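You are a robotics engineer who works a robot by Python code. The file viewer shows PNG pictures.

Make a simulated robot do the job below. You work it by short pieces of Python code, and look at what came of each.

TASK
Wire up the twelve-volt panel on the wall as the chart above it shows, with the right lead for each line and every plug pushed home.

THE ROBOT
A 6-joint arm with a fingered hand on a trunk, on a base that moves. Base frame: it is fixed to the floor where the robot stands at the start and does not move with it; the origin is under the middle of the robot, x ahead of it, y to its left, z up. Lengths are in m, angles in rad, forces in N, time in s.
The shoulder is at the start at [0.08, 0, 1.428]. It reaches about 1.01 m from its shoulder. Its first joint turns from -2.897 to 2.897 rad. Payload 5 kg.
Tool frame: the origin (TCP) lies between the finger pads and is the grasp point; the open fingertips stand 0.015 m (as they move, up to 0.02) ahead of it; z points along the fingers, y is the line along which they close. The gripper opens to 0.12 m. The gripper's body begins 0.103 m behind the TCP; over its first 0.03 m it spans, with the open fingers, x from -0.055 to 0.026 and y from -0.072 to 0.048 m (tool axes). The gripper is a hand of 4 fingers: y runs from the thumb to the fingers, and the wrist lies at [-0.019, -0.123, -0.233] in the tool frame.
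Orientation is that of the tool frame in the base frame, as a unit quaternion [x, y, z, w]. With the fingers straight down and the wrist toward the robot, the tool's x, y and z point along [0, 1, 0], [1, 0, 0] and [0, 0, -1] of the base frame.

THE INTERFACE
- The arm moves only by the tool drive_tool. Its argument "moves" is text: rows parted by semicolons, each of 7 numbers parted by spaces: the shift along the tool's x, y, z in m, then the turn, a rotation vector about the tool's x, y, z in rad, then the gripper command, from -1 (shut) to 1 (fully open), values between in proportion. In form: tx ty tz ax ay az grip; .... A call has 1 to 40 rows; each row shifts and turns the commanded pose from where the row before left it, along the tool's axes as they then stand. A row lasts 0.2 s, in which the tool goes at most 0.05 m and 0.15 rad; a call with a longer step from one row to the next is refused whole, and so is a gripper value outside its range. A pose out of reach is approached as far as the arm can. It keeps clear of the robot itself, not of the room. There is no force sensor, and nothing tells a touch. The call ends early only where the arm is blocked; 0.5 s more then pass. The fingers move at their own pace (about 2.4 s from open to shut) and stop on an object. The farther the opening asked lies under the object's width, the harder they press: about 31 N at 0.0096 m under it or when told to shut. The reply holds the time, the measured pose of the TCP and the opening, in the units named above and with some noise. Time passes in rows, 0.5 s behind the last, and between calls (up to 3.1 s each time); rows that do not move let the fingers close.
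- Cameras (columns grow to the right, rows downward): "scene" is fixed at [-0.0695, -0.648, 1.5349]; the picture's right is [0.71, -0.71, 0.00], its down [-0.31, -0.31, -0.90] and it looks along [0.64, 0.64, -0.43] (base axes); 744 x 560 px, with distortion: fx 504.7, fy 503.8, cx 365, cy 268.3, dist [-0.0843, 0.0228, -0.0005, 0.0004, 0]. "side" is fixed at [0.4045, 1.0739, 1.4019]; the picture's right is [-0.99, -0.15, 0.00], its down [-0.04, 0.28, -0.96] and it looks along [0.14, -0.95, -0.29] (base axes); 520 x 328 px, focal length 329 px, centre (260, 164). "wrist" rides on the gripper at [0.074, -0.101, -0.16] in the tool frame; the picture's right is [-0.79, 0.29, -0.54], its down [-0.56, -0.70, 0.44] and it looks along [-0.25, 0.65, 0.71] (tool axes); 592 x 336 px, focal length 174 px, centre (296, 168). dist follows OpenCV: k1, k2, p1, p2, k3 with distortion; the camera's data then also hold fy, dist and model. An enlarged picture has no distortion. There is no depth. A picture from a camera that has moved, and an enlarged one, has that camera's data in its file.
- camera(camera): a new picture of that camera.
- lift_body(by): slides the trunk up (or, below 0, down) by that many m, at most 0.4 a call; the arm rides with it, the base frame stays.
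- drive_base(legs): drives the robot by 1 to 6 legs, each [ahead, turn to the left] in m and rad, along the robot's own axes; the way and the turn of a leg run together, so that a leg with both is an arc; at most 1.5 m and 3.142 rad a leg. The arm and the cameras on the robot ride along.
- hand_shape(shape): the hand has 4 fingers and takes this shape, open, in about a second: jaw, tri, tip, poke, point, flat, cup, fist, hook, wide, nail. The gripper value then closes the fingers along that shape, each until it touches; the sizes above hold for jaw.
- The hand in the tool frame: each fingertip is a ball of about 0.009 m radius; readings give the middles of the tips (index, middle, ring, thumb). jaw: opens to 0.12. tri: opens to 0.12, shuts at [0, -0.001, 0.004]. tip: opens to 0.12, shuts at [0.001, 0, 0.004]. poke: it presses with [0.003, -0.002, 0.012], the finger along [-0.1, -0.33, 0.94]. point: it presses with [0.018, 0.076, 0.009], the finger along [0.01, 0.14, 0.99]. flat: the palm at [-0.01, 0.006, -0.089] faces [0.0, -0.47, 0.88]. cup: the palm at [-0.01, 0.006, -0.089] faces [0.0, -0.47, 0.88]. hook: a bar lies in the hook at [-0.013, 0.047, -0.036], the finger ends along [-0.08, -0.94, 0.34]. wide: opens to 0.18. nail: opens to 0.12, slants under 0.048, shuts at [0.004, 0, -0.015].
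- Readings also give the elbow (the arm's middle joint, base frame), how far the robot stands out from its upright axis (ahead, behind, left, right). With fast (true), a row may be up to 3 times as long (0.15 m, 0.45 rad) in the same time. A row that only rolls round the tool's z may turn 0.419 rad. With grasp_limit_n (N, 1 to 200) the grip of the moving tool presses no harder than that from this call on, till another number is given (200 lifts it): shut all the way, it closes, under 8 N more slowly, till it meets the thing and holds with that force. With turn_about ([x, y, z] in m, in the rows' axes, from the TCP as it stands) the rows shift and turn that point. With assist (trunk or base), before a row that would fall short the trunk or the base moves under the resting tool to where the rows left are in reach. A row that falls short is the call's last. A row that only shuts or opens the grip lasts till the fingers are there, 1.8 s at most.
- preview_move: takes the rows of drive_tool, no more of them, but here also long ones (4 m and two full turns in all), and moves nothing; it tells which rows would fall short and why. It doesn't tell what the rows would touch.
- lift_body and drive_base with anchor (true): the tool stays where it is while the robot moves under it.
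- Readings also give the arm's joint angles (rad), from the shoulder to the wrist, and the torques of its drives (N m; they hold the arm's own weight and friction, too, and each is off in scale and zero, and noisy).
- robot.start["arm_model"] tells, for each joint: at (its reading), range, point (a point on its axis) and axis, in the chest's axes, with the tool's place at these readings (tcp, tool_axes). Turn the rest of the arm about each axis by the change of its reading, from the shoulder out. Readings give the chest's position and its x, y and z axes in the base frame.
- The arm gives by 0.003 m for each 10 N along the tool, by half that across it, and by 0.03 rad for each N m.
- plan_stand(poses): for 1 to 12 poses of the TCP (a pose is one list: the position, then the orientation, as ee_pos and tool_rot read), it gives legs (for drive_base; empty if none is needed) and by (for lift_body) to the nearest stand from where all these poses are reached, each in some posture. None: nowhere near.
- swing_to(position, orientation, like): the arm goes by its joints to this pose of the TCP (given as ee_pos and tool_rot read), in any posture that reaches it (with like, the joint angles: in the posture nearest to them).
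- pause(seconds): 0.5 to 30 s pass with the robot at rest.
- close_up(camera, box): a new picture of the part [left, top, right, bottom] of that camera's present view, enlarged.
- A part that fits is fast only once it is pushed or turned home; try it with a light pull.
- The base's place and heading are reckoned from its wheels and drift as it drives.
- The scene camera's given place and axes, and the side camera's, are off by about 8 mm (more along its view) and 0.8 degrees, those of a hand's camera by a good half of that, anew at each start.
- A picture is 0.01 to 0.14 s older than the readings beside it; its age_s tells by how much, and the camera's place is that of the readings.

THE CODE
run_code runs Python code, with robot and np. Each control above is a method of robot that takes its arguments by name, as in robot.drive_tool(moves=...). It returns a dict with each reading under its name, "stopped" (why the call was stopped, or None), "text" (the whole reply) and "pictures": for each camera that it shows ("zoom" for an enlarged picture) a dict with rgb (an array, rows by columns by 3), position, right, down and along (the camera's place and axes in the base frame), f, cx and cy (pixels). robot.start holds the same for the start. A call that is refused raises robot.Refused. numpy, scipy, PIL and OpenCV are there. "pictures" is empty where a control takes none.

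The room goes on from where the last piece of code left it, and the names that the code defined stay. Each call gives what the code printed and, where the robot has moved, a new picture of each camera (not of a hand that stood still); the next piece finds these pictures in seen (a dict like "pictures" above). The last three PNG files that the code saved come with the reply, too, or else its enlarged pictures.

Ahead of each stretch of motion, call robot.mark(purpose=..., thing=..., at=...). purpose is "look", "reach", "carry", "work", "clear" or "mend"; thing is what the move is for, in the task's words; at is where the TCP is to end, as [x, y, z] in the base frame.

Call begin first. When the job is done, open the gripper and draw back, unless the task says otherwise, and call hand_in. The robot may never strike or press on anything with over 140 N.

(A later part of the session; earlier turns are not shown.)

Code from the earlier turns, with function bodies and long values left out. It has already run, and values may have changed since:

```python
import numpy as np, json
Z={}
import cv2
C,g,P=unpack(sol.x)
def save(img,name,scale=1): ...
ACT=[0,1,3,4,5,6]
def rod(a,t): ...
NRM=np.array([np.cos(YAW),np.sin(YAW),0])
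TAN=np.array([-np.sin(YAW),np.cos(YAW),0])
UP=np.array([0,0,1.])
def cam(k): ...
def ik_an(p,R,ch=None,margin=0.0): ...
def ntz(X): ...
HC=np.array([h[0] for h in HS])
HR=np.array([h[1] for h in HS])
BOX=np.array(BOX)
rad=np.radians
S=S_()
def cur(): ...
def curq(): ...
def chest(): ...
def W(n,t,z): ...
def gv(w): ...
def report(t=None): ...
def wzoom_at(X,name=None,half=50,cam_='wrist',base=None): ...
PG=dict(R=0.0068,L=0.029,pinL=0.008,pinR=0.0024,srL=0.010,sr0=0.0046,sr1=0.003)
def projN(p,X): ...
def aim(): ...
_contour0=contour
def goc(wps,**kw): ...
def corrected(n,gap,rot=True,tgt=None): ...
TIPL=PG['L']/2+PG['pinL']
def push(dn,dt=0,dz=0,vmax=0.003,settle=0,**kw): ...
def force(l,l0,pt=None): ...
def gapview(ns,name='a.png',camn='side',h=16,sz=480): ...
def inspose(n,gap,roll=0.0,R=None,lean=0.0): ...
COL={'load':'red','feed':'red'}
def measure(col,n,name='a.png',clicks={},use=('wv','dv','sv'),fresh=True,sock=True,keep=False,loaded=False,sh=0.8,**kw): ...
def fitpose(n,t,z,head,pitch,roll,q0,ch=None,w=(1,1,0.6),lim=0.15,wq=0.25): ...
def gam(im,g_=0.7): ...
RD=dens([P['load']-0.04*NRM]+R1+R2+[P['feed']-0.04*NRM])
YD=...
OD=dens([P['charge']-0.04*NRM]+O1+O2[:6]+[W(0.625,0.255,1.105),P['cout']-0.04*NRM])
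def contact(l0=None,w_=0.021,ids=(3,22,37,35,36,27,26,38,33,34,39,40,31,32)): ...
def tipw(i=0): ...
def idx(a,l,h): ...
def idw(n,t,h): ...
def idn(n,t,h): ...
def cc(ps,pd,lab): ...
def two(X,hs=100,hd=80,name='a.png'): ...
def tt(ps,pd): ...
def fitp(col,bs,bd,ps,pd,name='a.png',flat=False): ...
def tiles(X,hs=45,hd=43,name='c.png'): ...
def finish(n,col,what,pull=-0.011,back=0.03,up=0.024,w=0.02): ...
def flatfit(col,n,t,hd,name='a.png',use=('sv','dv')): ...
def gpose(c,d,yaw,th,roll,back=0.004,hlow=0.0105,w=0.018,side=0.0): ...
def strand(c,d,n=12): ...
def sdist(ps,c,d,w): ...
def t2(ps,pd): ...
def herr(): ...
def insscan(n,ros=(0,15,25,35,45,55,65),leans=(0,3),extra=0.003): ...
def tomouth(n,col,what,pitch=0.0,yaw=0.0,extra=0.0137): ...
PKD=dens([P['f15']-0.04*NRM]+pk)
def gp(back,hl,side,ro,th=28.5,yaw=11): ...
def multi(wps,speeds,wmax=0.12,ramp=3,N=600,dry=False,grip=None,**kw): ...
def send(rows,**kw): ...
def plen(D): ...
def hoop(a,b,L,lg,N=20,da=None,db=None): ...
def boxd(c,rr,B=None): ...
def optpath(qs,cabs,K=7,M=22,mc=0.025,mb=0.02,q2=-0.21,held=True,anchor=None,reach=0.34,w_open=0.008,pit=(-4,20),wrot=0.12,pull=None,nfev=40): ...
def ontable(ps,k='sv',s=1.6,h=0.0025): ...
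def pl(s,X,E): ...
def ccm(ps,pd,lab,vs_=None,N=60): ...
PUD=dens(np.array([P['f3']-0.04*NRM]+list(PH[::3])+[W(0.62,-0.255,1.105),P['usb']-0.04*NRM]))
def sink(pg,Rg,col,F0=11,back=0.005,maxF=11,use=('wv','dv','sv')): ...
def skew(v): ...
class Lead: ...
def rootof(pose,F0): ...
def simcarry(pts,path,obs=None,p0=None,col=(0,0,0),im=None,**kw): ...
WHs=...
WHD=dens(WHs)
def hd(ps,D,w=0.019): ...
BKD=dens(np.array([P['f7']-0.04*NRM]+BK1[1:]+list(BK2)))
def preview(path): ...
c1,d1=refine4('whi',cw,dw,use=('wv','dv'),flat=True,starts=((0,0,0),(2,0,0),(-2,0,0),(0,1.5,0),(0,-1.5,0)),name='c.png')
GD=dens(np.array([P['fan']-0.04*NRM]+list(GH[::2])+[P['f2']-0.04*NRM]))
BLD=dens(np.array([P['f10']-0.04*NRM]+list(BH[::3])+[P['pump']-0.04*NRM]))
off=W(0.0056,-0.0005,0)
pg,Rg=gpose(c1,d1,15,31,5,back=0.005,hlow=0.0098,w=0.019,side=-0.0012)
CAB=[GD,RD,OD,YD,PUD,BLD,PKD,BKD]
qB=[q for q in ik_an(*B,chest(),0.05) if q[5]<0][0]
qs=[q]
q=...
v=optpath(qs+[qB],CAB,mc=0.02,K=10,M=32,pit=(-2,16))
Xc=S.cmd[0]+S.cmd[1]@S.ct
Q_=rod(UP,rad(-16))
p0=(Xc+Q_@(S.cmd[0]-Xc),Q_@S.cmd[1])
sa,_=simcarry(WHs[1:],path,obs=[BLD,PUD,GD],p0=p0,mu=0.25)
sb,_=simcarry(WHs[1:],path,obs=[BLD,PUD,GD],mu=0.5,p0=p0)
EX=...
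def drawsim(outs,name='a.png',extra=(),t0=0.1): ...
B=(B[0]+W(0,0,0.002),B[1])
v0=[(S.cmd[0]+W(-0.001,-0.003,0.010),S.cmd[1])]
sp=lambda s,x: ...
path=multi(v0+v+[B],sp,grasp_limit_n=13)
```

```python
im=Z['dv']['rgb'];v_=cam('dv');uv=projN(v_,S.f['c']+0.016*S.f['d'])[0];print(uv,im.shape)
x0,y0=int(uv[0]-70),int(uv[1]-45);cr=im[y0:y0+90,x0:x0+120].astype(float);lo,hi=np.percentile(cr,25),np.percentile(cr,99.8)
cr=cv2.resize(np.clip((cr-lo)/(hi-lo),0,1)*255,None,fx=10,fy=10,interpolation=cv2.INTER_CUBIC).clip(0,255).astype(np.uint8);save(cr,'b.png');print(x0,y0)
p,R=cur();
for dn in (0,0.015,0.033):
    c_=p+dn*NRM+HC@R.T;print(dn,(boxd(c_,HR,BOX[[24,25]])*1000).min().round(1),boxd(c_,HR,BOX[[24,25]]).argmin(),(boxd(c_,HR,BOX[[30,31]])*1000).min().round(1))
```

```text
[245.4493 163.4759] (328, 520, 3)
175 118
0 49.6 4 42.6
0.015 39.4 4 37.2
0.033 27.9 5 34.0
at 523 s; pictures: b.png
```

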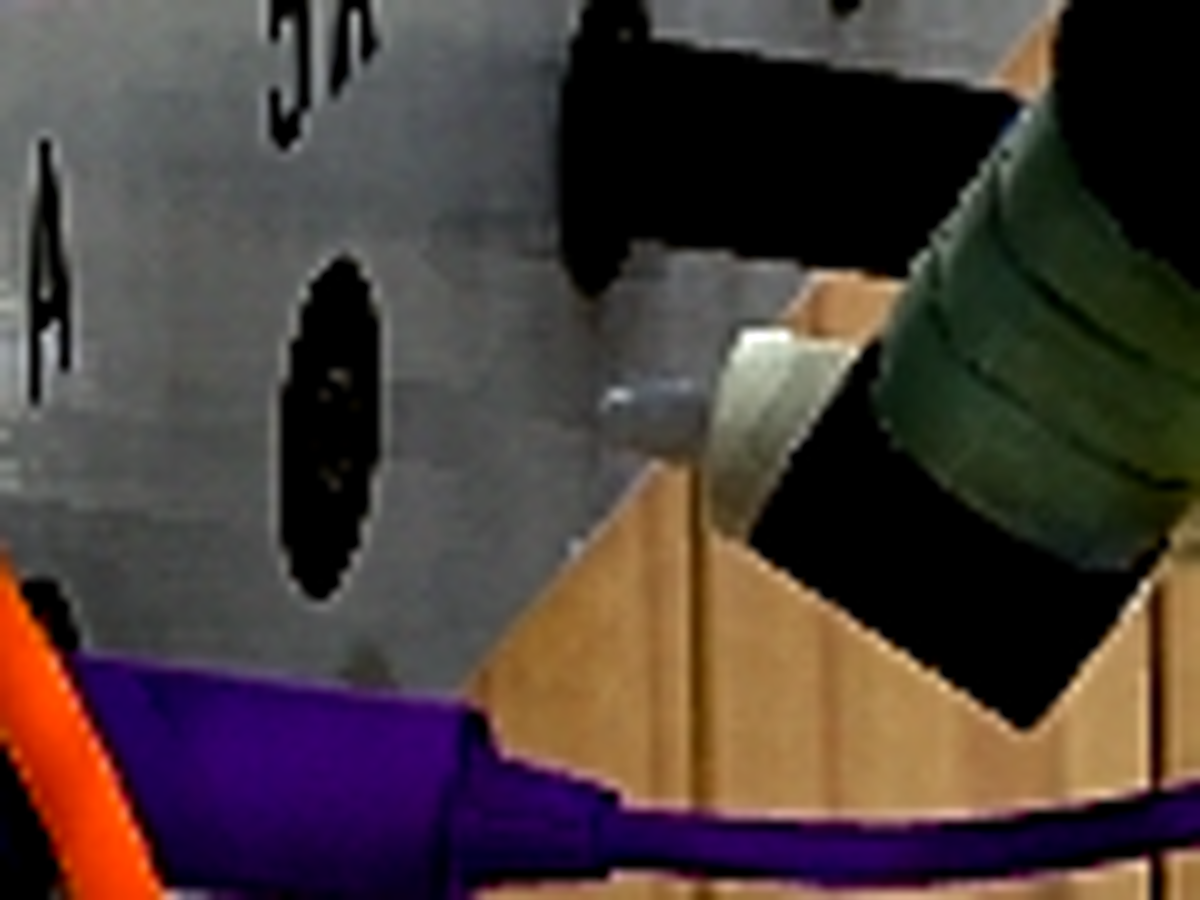

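```python
f=measure('whi','f5',fresh=False,clicks={1:np.array([239.1,159.7])})
print(projN(cam('dv'),P['f5'])[0],'seen',175+33.1,118+42.8)
print(projN(cam('dv'),f['c']+(TIPL-PG['pinR'])*f['d'])[0])
```

```text
socket in wrist view (array([-3.1,  6.9]), 0.43) others ['fridge', 'f15_p']
dir [ 0.997 -0.046  0.066] hand err [-0.2 -1.4  0.1] n [87, 29] sd tip [0.14 0.25 0.18] tip-sock mm [-17.9  -0.6   2.5]
plug centre from tips mm: along 4.9 side -0.3 below 6.2 tips apart 26.6 tilt 26.8
[207.9145 160.9704] seen 208.1 160.8
[238.332  159.6646]
at 523 s; pictures: a.png
```

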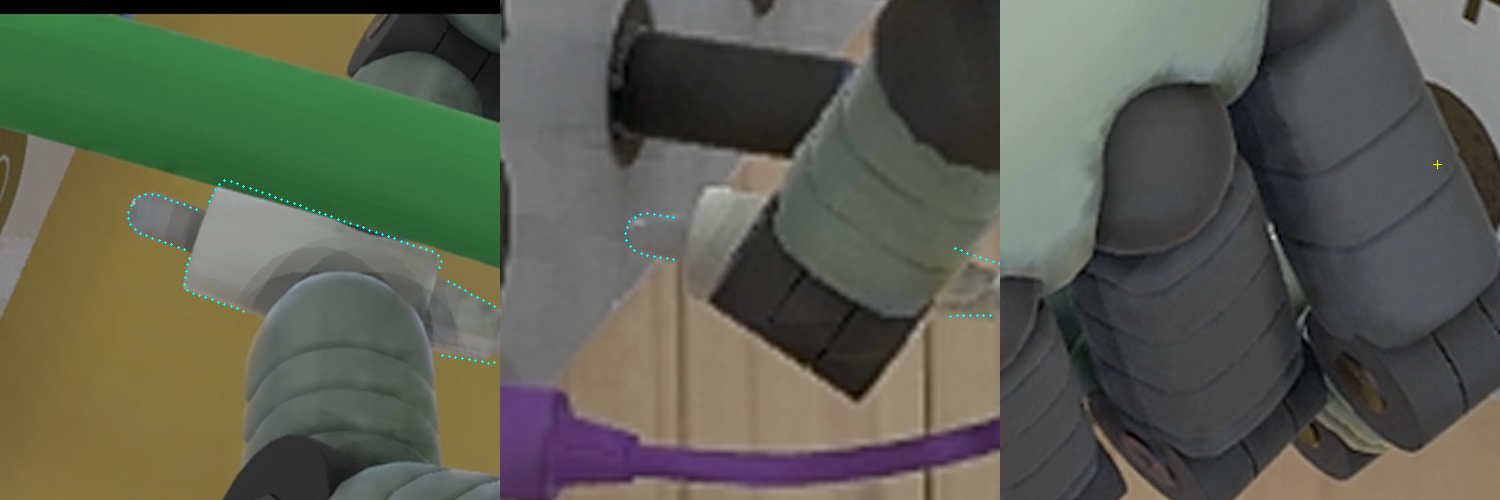

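```python
T=corrected('f5',0.002,tgt=NRM+np.tan(rad(1.5))*UP)
for dn in (0.0137,):
    c_=T[0]+dn*NRM+HC@T[1].T
    for i in (0,1,20,22,24): x=boxd(c_,HR,BOX[[i]]);print(i,(x.min()*1000).round(1),x.argmin())
f=tomouth('f5','whi','white lead: push the plug into FUSE 5 A',pitch=1.5)
def crop(k,X,name='b.png',lo_=20):
    im=Z[k]['rgb'];uv=projN(cam(k),X)[0];x0,y0=int(uv[0]-50),int(uv[1]-45);cr=im[y0:y0+90,x0:x0+120].astype(float);lo,hi=np.percentile(cr,lo_),np.percentile(cr,99.8)
    save(cv2.resize(np.clip((cr-lo)/(hi-lo),0,1)*255,None,fx=10,fy=10,interpolation=cv2.INTER_CUBIC).clip(0,255).astype(np.uint8),name);print('crop',x0,y0);return np.array([x0,y0])
xy=crop('dv',P['f5'],lo_=5)
```

```text
0 7.6 27
1 14.0 3
20 8.2 22
22 6.3 25
24 29.4 4
q [-0.01  0.25  0.    1.8  -0.62 -1.59  1.63] clear at home (np.float64(0.006313269332842977), (np.int64(25), np.int64(22)))
rows 2 max joint step 0.04 limit margin 0.41 clearance 0.010 (row,sphere,box (1, 25, 22)) q_end [-0.01  0.25  0.    1.8  -0.62 -1.59  1.63]
t=523.7 ntz [ 0.6652 -0.0668  0.9731] open 0.0065 err mm [-2.6  0.3 -0.8] rot [-1.  6. -1.] tips [0.0049, 0.0113, -0.0152] [0.004, -0.0153, -0.0164]
landmark f3 [ 1.3 -0.1] [51]
landmark f15 [ 1.1 -0.2] [106]
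socket in wrist view (array([ 5.4, 10.8]), 0.12) others ['fridge', 'f3_p', 'f15_p']
dir [1.    0.005 0.028] hand err [ 0.7  0.1 -0.1] n [85, 30, 38, 39] sd tip [0.16 0.37 0.2 ] tip-sock mm [-1.3  0.7 -0.4]
plug centre from tips mm: along 5.0 side -0.2 below 6.4 tips apart 26.6 tilt 26.7
crop 181 112
at 524 s; pictures: scene, wrist, side, a.png, b.png
```

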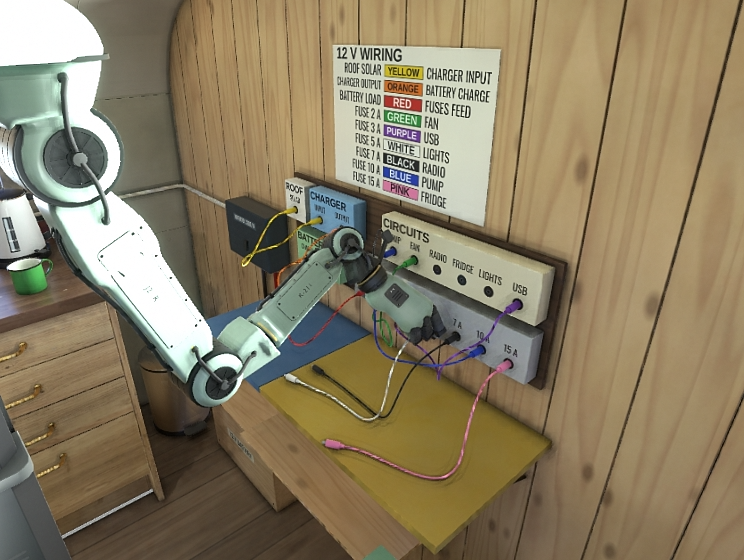

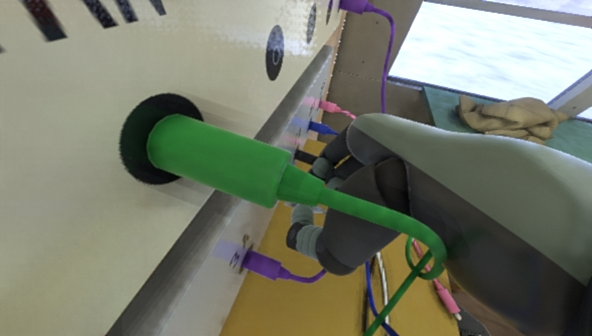

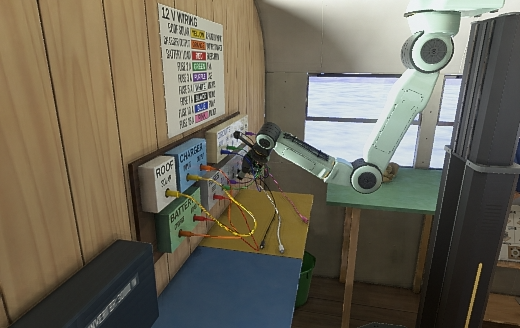

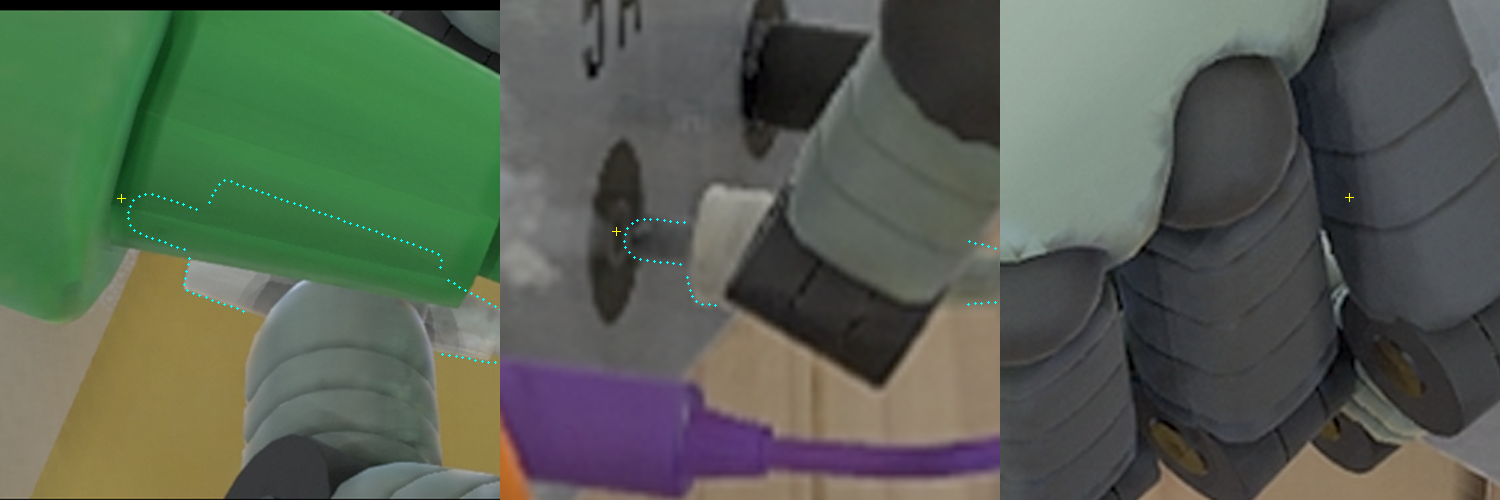

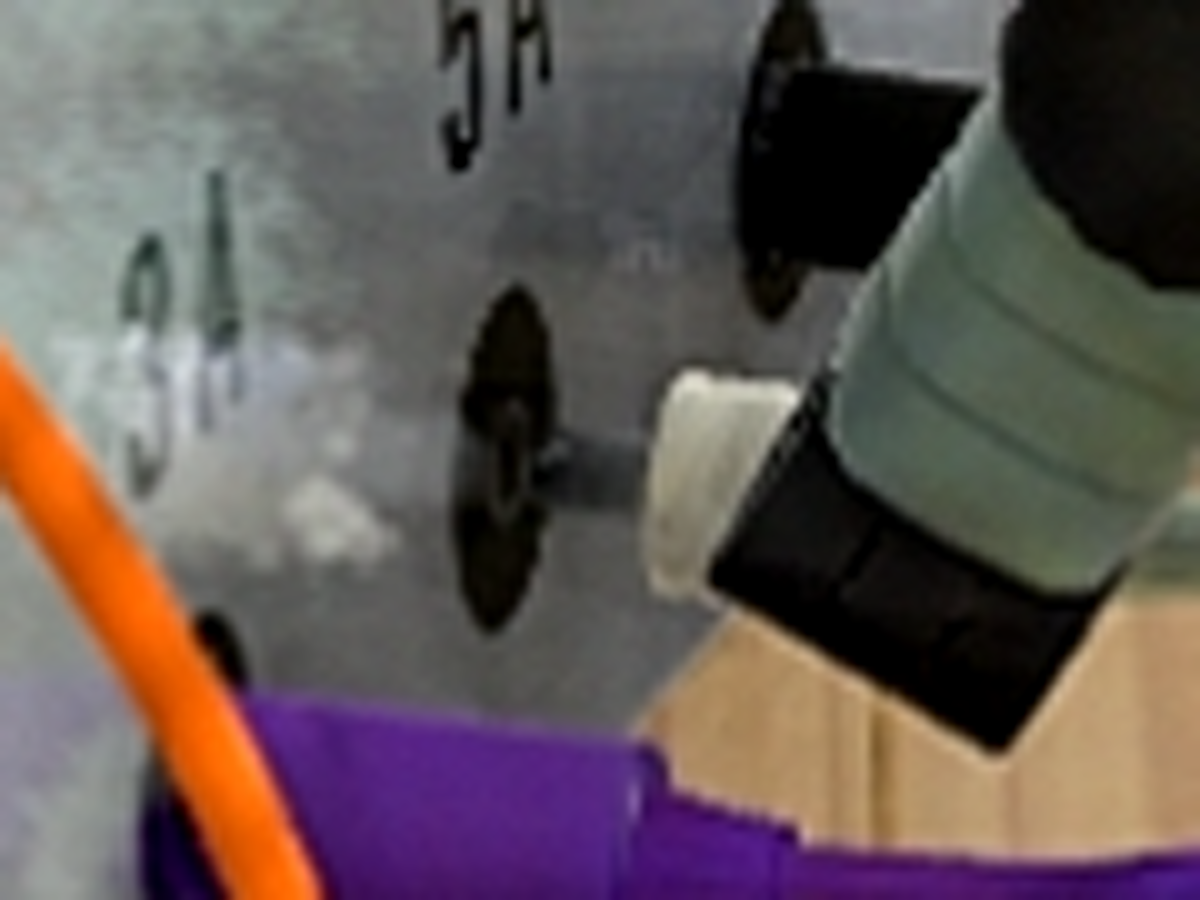

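```python
def home2(n,col,dt=None,dz=None,dn=0.018,left=0.0015,lim=19):
    e=ntz(S.f['c']+TIPL*S.f['d']-P[n]);S.L0=S.log[-1];p,R=S.cmd;dt=-e[1] if dt is None else dt;dz=-e[2] if dz is None else dz
    goc([(p+W(max(0.0002,-e[0]-0.001),dt,dz),R),(p+W(-e[0]+0.004,dt,dz),R),(p+W(-e[0]+dn,dt+left,dz),R)],vmax=0.003,ramp=1,settle=0,force=True,grasp_limit_n=lim)
    print('force',force(S.log[-1],S.L0)[0]);COL[n]=col;gapview([n],name='b.png')
    wzoom_at(P[n],'wv',half=22);save(gam(Z['wv']['rgb']),'c.png',1.5)
home2('f5','whi',dt=-0.0004,dz=0.0004)
```

```text
rows 7 max joint step 0.01 limit margin 0.42 clearance 0.002 (row,sphere,box (6, 27, 0)) q_end [-0.01  0.3   0.    1.74 -0.62 -1.58  1.64]
t=525.5 ntz [ 0.6796 -0.067   0.9725] open 0.0058 err mm [-7.5 -0.9 -1.8] rot [-3.  4. -3.] tips [0.0076, 0.0122, -0.0145] [0.0009, -0.0146, -0.017]
force [11.3  1.6  0.7]
at 526 s; pictures: scene, wrist, side, b.png, c.png
```

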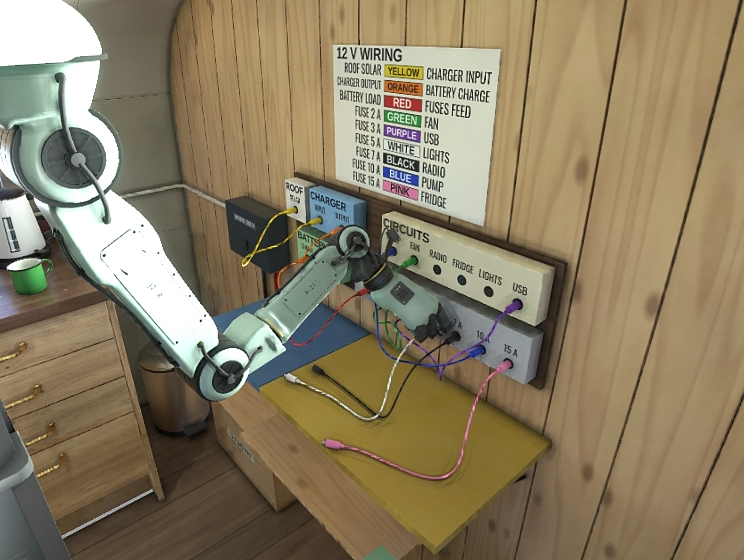

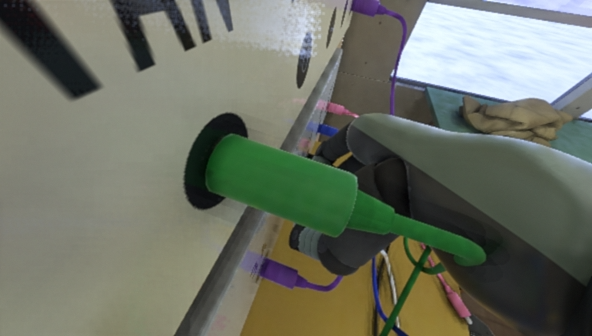

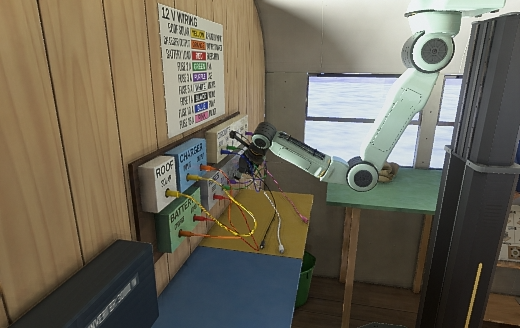

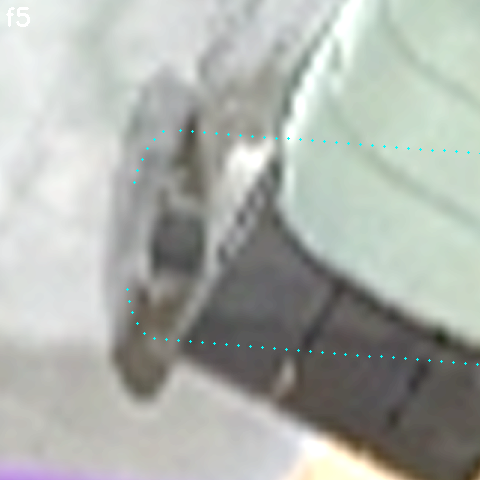

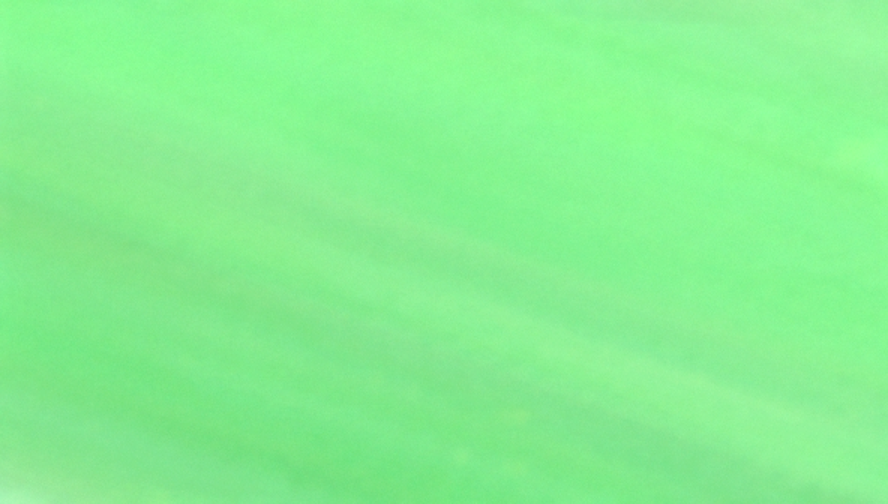

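```python
wzoom_at(P['f5']-0.02*NRM,'dv',half=43,cam_='side');wzoom_at(P['f5']-0.02*NRM,'sv',half=62,cam_='scene')
v_=cam('dv');im=gam(Z['dv']['rgb']);uv=projN(v_,P['f5']-0.02*NRM)[0];x0,y0=int(uv[0]-70),int(uv[1]-50);cr=cv2.resize(im[y0:y0+100,x0:x0+150],None,fx=9,fy=9,interpolation=cv2.INTER_CUBIC)
for k in _contour0(v_,P['f5']-0.019*NRM,NRM,PG)[0]: cv2.circle(cr,tuple(((k[4]-[x0,y0])*9).round().astype(int).tolist()),2,(0,255,255),-1)
save(cr,'a.png');save(gam(Z['sv']['rgb']),'b.png',1.5)
print(ntz(tipw(0)-P['f5'])*1000,ntz(tipw(3)-P['f5'])*1000);contact()
```

```text
[-13.2833 -14.9099   3.7388] [-21.1526  11.6861   4.0636]
(0.87, 32, [12.2, 1.5, 0.9], 'z', 167.3, [0.628, -0.066])
(1.48, 34, [12.1, 1.3, 0.9], 'z', 168.7, [0.651, -0.072])
(2.36, 40, [11.8, 1.5, 0.9], 'z', 165.3, [0.626, -0.082])
(2.89, 35, [11.1, 0.9, 1.0], 'z', 159.5, [0.676, -0.088])
(3.0, 36, [11.7, 2.1, 0.7], 'z', 162.4, [0.673, -0.048])
(3.67, 39, [11.5, 1.1, 1.1], 'z', 167.8, [0.65, -0.088])
at 526 s; pictures: a.png, b.png
```

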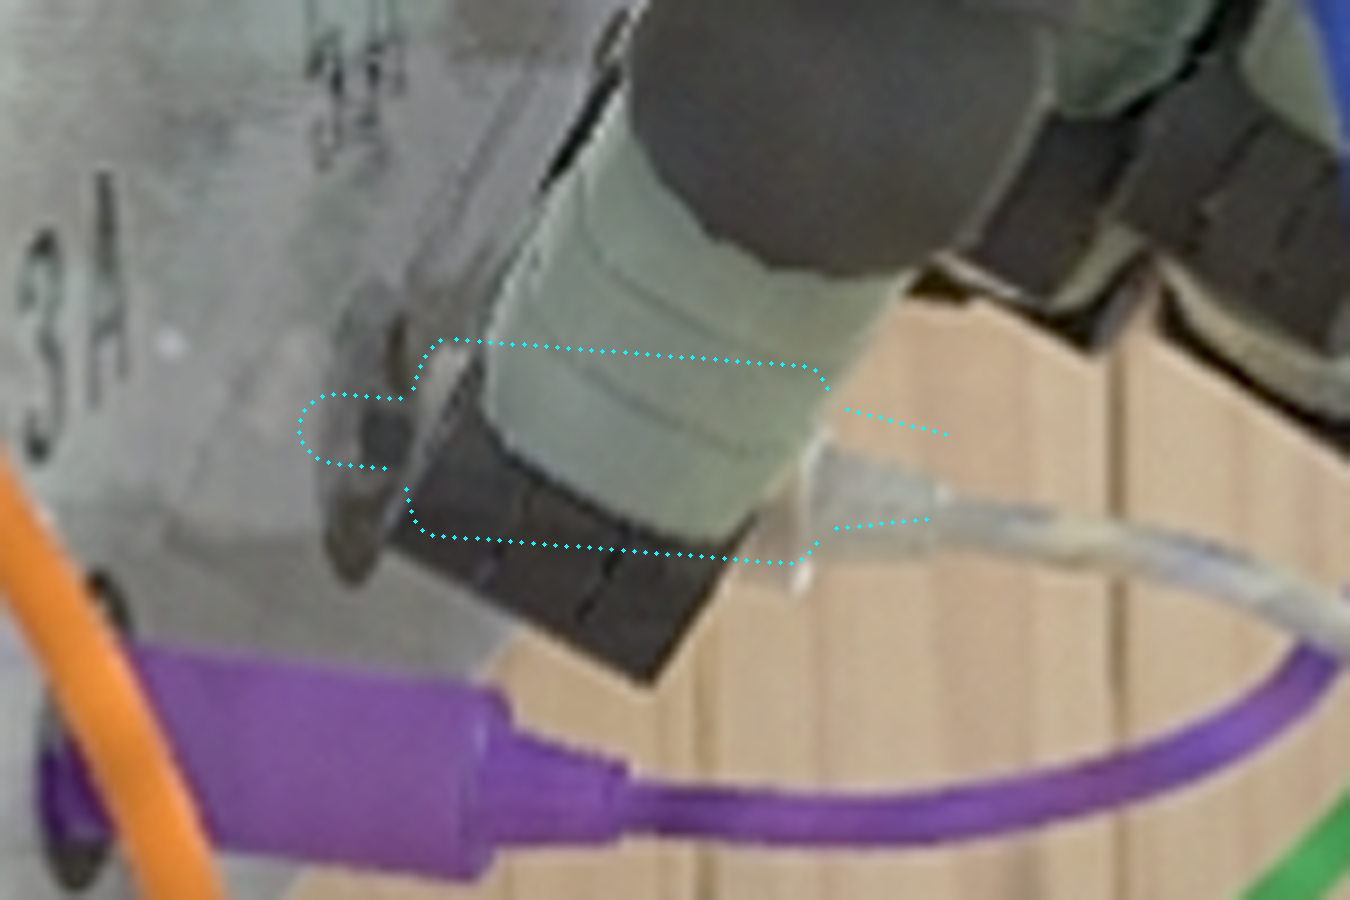

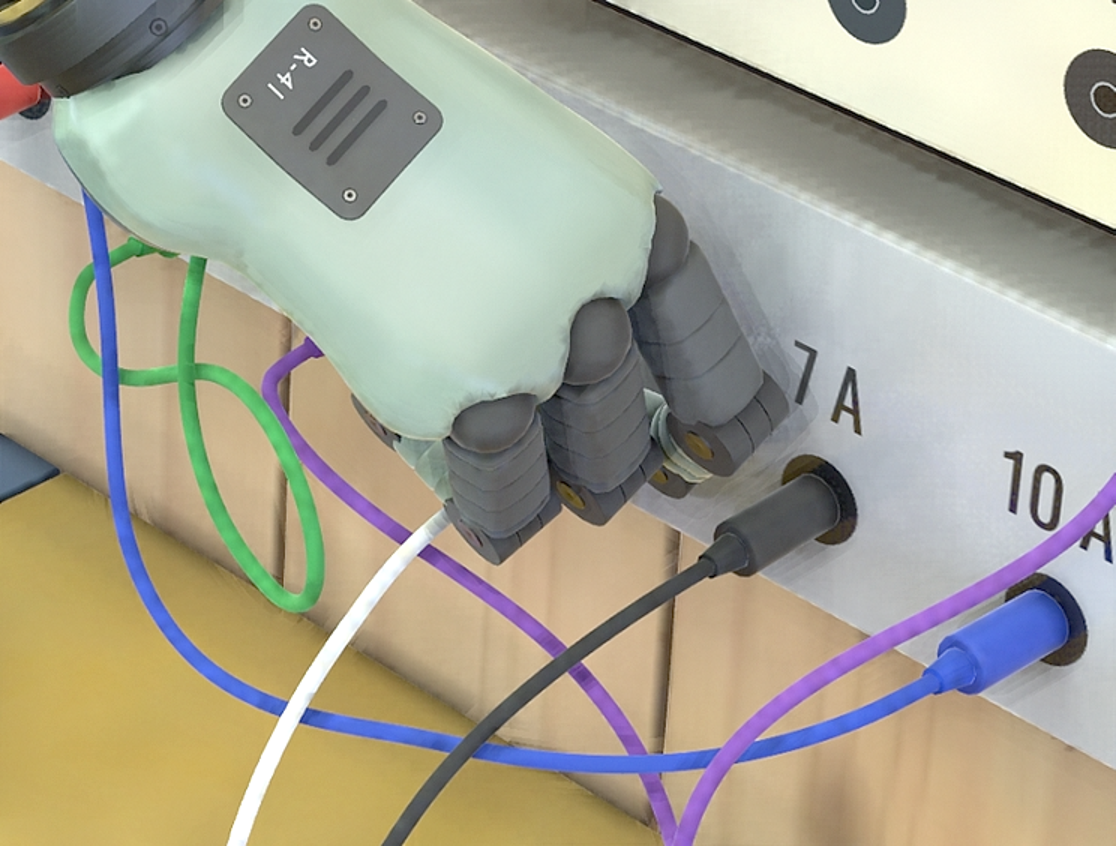

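```python
def sideview(n,out=0.0,name='a.png'):
    wzoom_at(P[n]-0.02*NRM,'dv',half=43,cam_='side');v_=cam('dv');im=gam(Z['dv']['rgb']);uv=projN(v_,P[n]-0.02*NRM)[0];x0,y0=int(uv[0]-70),int(uv[1]-45);cr=cv2.resize(im[y0:y0+90,x0:x0+150],None,fx=8,fy=8,interpolation=cv2.INTER_CUBIC)
    for k in _contour0(v_,P[n]-(0.014+out)*NRM,NRM,PG)[0]: cv2.circle(cr,tuple(((k[4]-[x0,y0])*8).round().astype(int).tolist()),2,(0,255,255),-1)
    save(cr,name);print('tips',(ntz(tipw(0)-P[n])*1000).round(1),(ntz(tipw(3)-P[n])*1000).round(1))
goc([(S.cmd[0]+W(0,0.0012,0.0022),S.cmd[1]),(S.cmd[0]+W(0.002,0.0015,0.0025),S.cmd[1])],vmax=0.002,ramp=1,settle=0,force=True,grasp_limit_n=22);print('force',force(S.log[-1],S.L0)[0])
sideview('f5')
```

```text
rows 3 max joint step 0.02 limit margin 0.42 clearance -0.000 (row,sphere,box (2, 27, 0)) q_end [-0.02  0.31  0.    1.73 -0.62 -1.58  1.65]
t=526.7 ntz [ 0.6832 -0.0665  0.9742] open 0.0053 err mm [-5.9 -2.  -2.6] rot [-2.  6. -7.] tips [0.0076, 0.0122, -0.0145] [0.0033, -0.014, -0.0166]
force [8.4 3.9 2.6]
tips [ -9.6 -14.5   5.4] [-15.1  11.6   6.5]
at 527 s; pictures: scene, wrist, side, a.png
```

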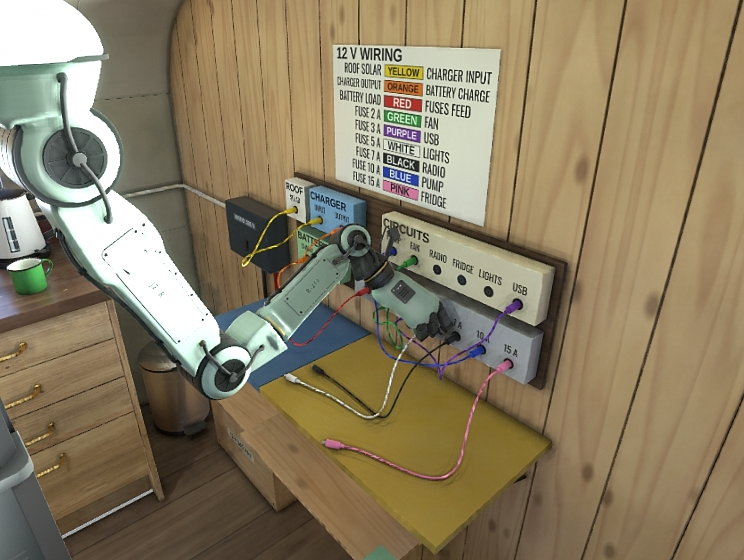

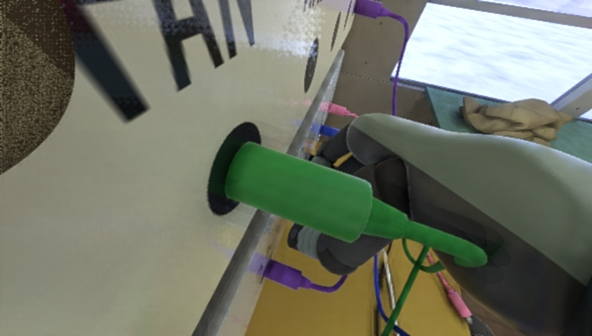

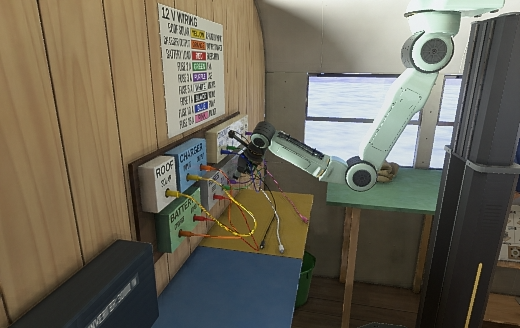

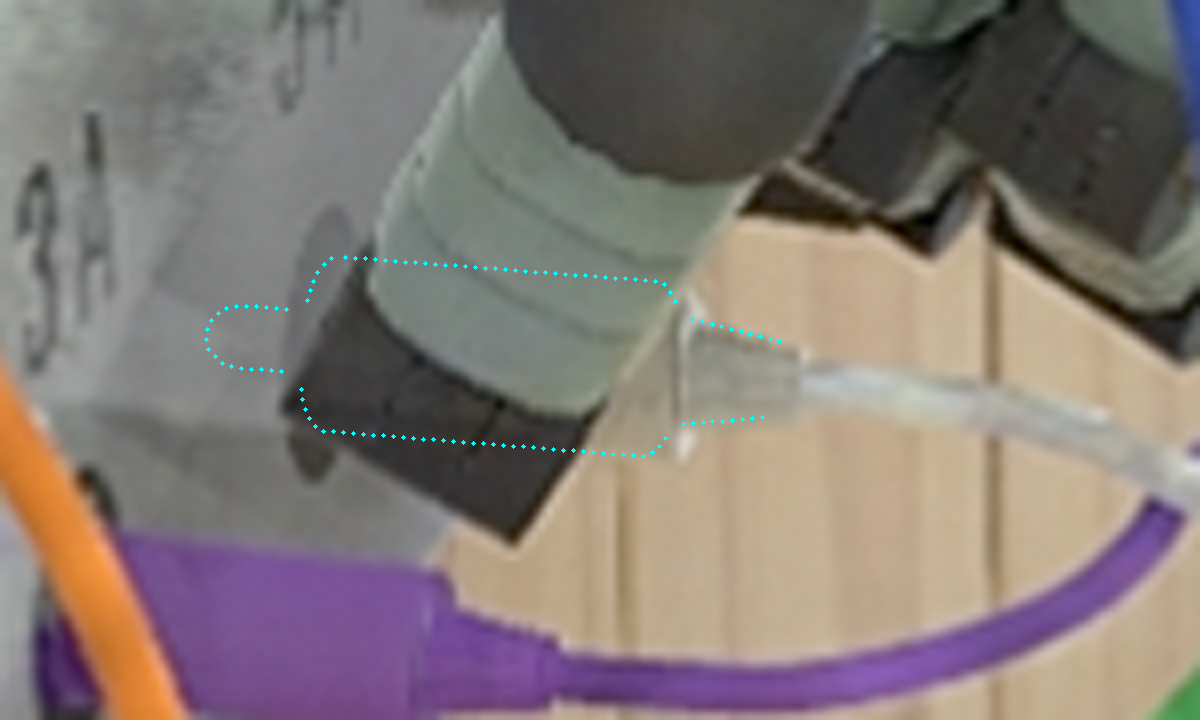

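```python
robot.mark(purpose='mend',thing='white lead: take hold farther back on the plug',at=(S.cmd[0]-0.013*NRM).round(3).tolist())
push(-0.004,-0.001,-0.001)
send([f'0 0 0 0 0 0 {gv(0.016):.4f}'])
goc([(S.cmd[0]+W(-0.0095,0,-0.0025),S.cmd[1])],vmax=0.005,ramp=1,settle=0,force=True)
sideview('f5',out=0.002)
```

```text
rows 2 max joint step 0.01 limit margin 0.42 clearance 0.002 (row,sphere,box (0, 27, 0)) q_end [-0.01  0.29  0.    1.75 -0.62 -1.59  1.64]
t=527.4 ntz [ 0.6829 -0.0665  0.9741] open 0.005 err mm [-2.2 -0.9 -1.7] rot [-2.  2. -1.] tips [0.0076, 0.0122, -0.0145] [0.0033, -0.014, -0.0166]
rows 2 max joint step 0.01 limit margin 0.42 clearance 0.006 (row,sphere,box (1, 25, 22)) q_end [-0.01  0.27  0.    1.77 -0.62 -1.59  1.64]
t=529.8 ntz [ 0.6729 -0.0647  0.9733] open 0.0171 err mm [-2.7  0.8  0. ] rot [-3.  2. -2.] tips [0.0055, 0.0176, -0.0136] [0.0027, -0.0174, -0.016]
tips [-21.2 -18.    2.5] [-25.9  16.8   5. ]
at 530 s; pictures: scene, wrist, side, a.png
```

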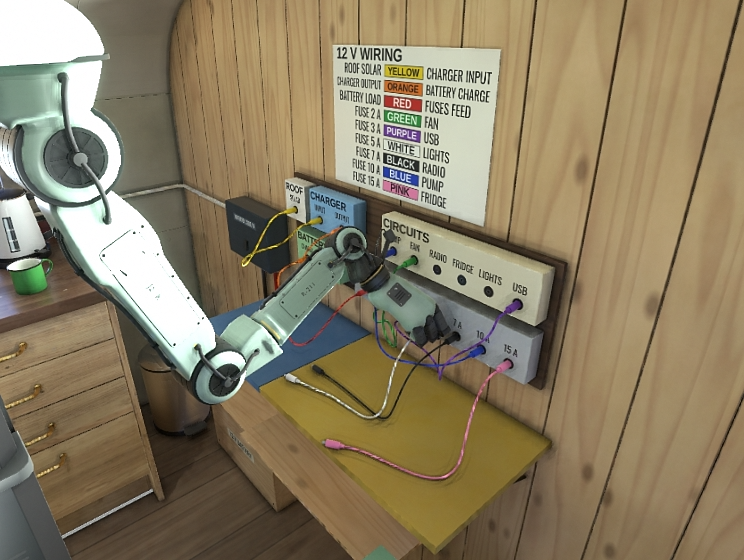

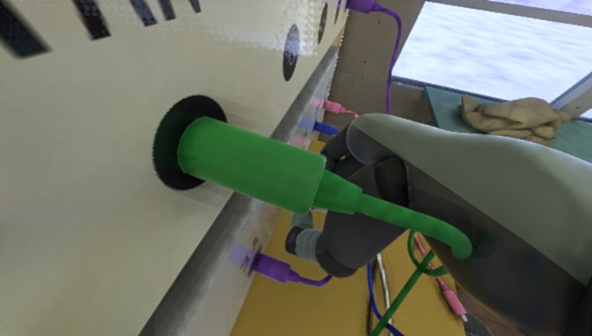

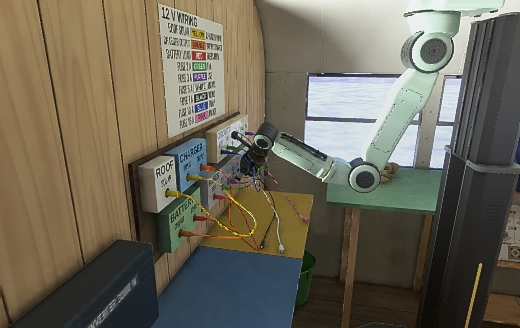

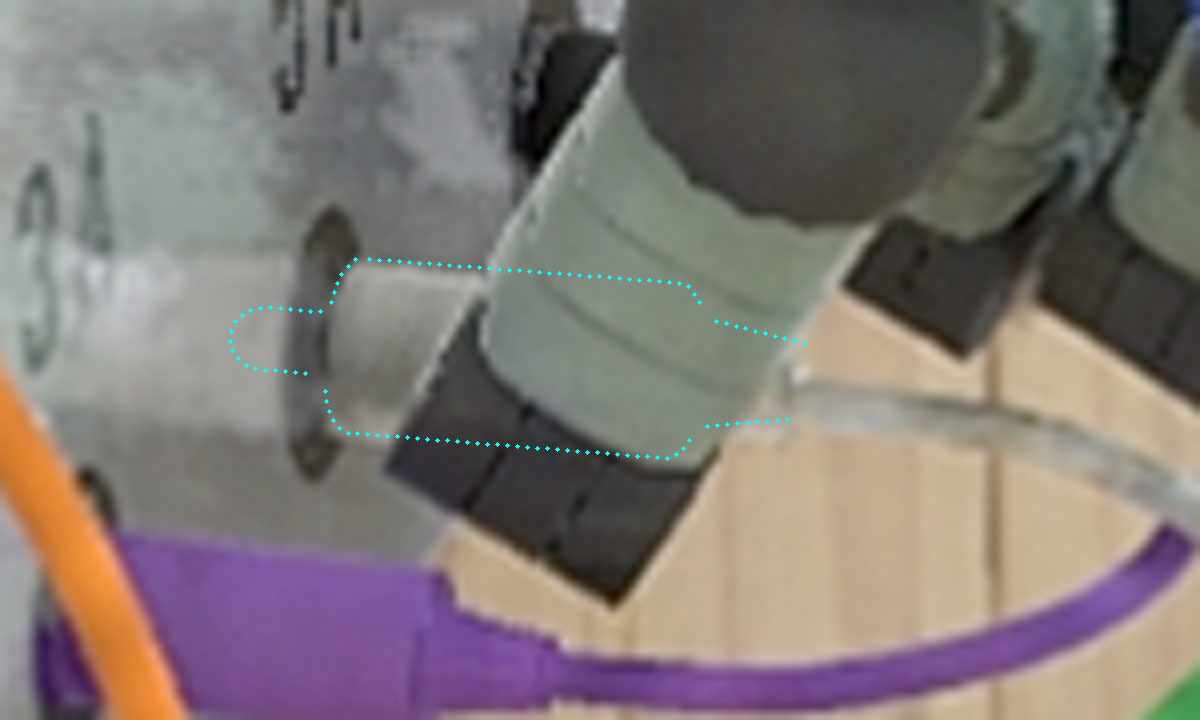

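```python
robot.mark(purpose='work',thing='white lead: push the plug home in FUSE 5 A',at=(S.cmd[0]+0.006*NRM).round(3).tolist())
goc([(S.cmd[0]+W(0.0025,0.0003,-0.0005),S.cmd[1])],vmax=0.003,ramp=1,settle=0,force=True)
S.L0=S.log[-1]
for i in range(2):
    send(['0 0 0 0 0 0 -1'],grasp_limit_n=19)
    if S.r['opening']<0.0115: break
report();print('force',force(S.log[-1],S.L0)[0])
push(0.008,0.001,0.001);print('force',force(S.log[-1],S.L0)[0])
sideview('f5')
```

```text
rows 1 max joint step 0.02 limit margin 0.42 clearance 0.006 (row,sphere,box (0, 25, 22)) q_end [-0.01  0.27  0.    1.76 -0.62 -1.59  1.64]
t=530.5 ntz [ 0.6744 -0.0641  0.9711] open 0.0171 err mm [-3.7  1.1 -1.7] rot [-3.  4. -2.] tips [0.0055, 0.0176, -0.0136] [0.0027, -0.0174, -0.016]
t=531.8 ntz [ 0.6745 -0.0644  0.9712] open 0.0076 tips [0.0047, 0.0124, -0.0149] [0.0025, -0.0141, -0.0173]
force [-1.2  0.5  0.1]
rows 3 max joint step 0.02 limit margin 0.42 clearance 0.003 (row,sphere,box (2, 27, 0)) q_end [-0.02  0.29  0.    1.74 -0.62 -1.58  1.65]
t=532.9 ntz [ 0.6774 -0.0657  0.9718] open 0.0075 err mm [-8.7 -1.5 -2. ] rot [-1.  2. -5.] tips [0.0066, 0.0123, -0.015] [0.0016, -0.0126, -0.0183]
force [10.9  4.6  0.5]
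tips [-16.6 -13.8   3. ] [-23.3  10.8   4.8]
at 533 s; pictures: scene, wrist, side, a.png
```

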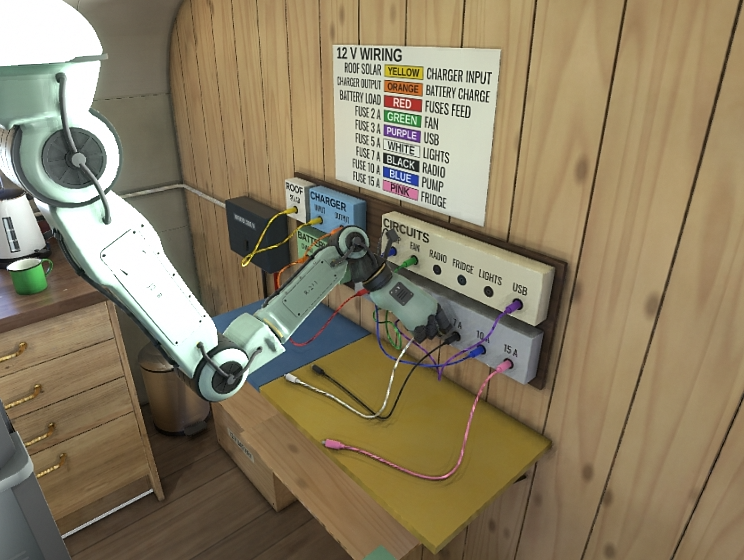

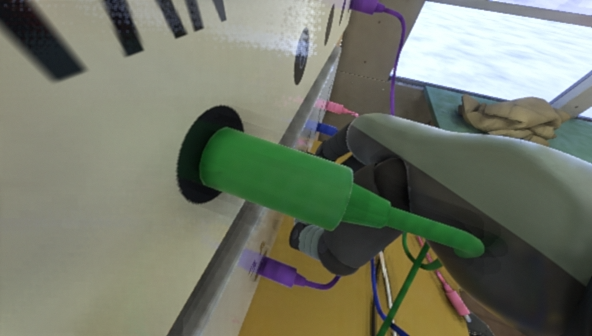

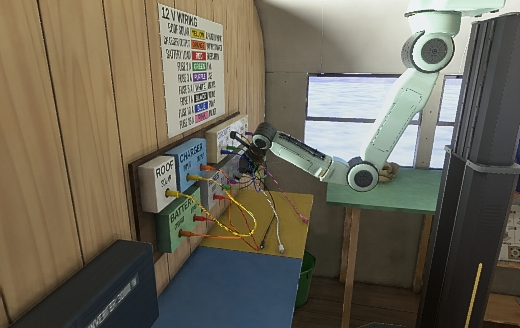

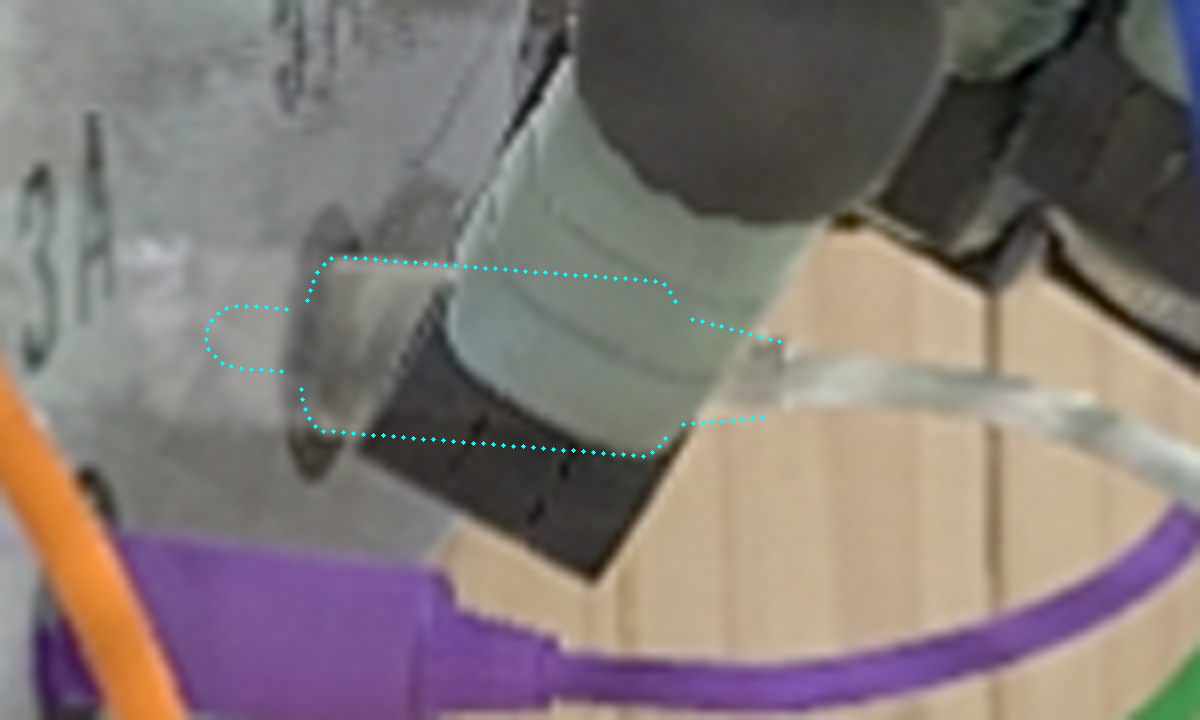

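```python
push(0.0022,-0.0005,0.0003);print('force',force(S.log[-1],S.L0)[0])
sideview('f5')
```

```text
rows 1 max joint step 0.02 limit margin 0.43 clearance 0.001 (row,sphere,box (0, 27, 0)) q_end [-0.02  0.3   0.    1.73 -0.62 -1.58  1.65]
t=533.4 ntz [ 0.678  -0.0662  0.9721] open 0.0073 err mm [-10.3  -1.4  -2. ] rot [-1.  2. -5.] tips [0.0067, 0.0121, -0.0145] [0.0016, -0.0126, -0.0183]
force [14.7  3.3  0.2]
tips [-15.7 -14.1   2.9] [-22.7  10.4   5.1]
at 533 s; pictures: scene, wrist, side, a.png
```

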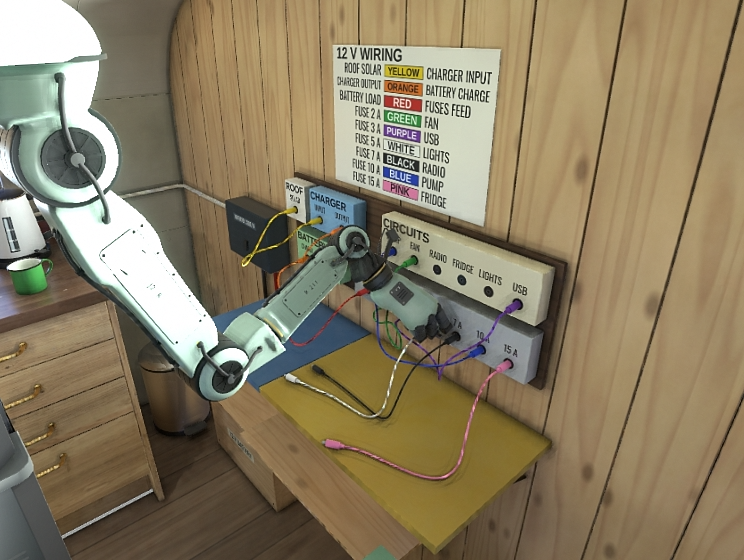

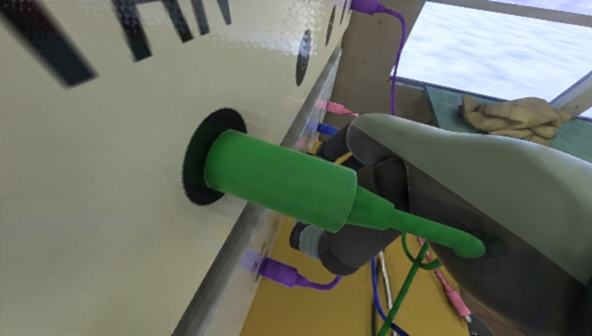

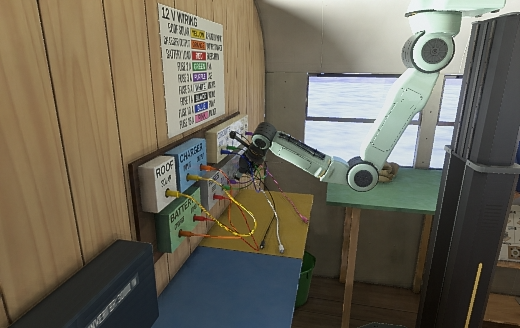

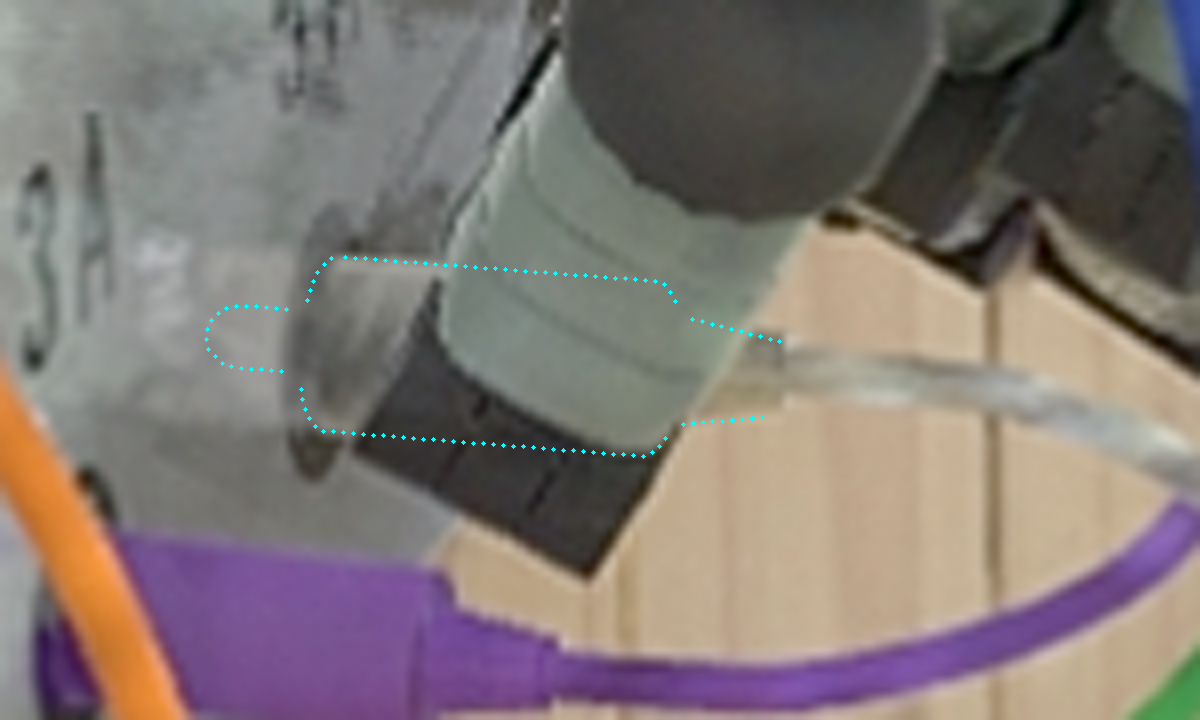

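```python
S.dt=cur()[1].T@NRM;S.ct=cur()[1].T@(P['f5']-0.014*NRM-cur()[0]);print(S.dt,S.ct)
print(finish('f5','whi','white lead in FUSE 5 A',pull=-0.012,w=0.017,back=0.02,up=0.028))
sideview('f5',name='a.png');gapview(['f5','f7','f3'],name='c.png',camn='scene',h=22)
```

```text
[0.8797 0.028  0.4747] [ 0.0068 -0.0017 -0.0104]
rows 5 max joint step 0.02 limit margin 0.42 clearance 0.003 (row,sphere,box (0, 27, 0)) q_end [-0.01  0.27  0.    1.77 -0.62 -1.59  1.64]
t=534.7 ntz [ 0.6746 -0.0644  0.9727] open 0.0063 err mm [-1.7  0.4 -1.4] rot [ 1.  2. -2.] tips [0.007, 0.0139, -0.0139] [0.0042, -0.0133, -0.0172]
pull force [-4.2  1.8 -0.3]
rows 4 max joint step 0.04 limit margin 0.34 clearance 0.009 (row,sphere,box (0, 22, 20)) q_end [-0.02  0.25  0.    1.89 -0.63 -1.67  1.58]
t=537.5 ntz [ 0.6541 -0.0647  1.0009] open 0.0174 err mm [-2.2  1.5 -1.1] rot [-2.  2. -1.] tips [0.0043, 0.0179, -0.0137] [0.003, -0.0185, -0.0174]
(np.float64(0.47), array([ 0.999, -0.001,  0.042]), [101, 0])
True
tips [-41.1 -18.3  29.6] [-45.2  17.8  34. ]
at 537 s; pictures: scene, wrist, side, b.png, a.png, c.png
```

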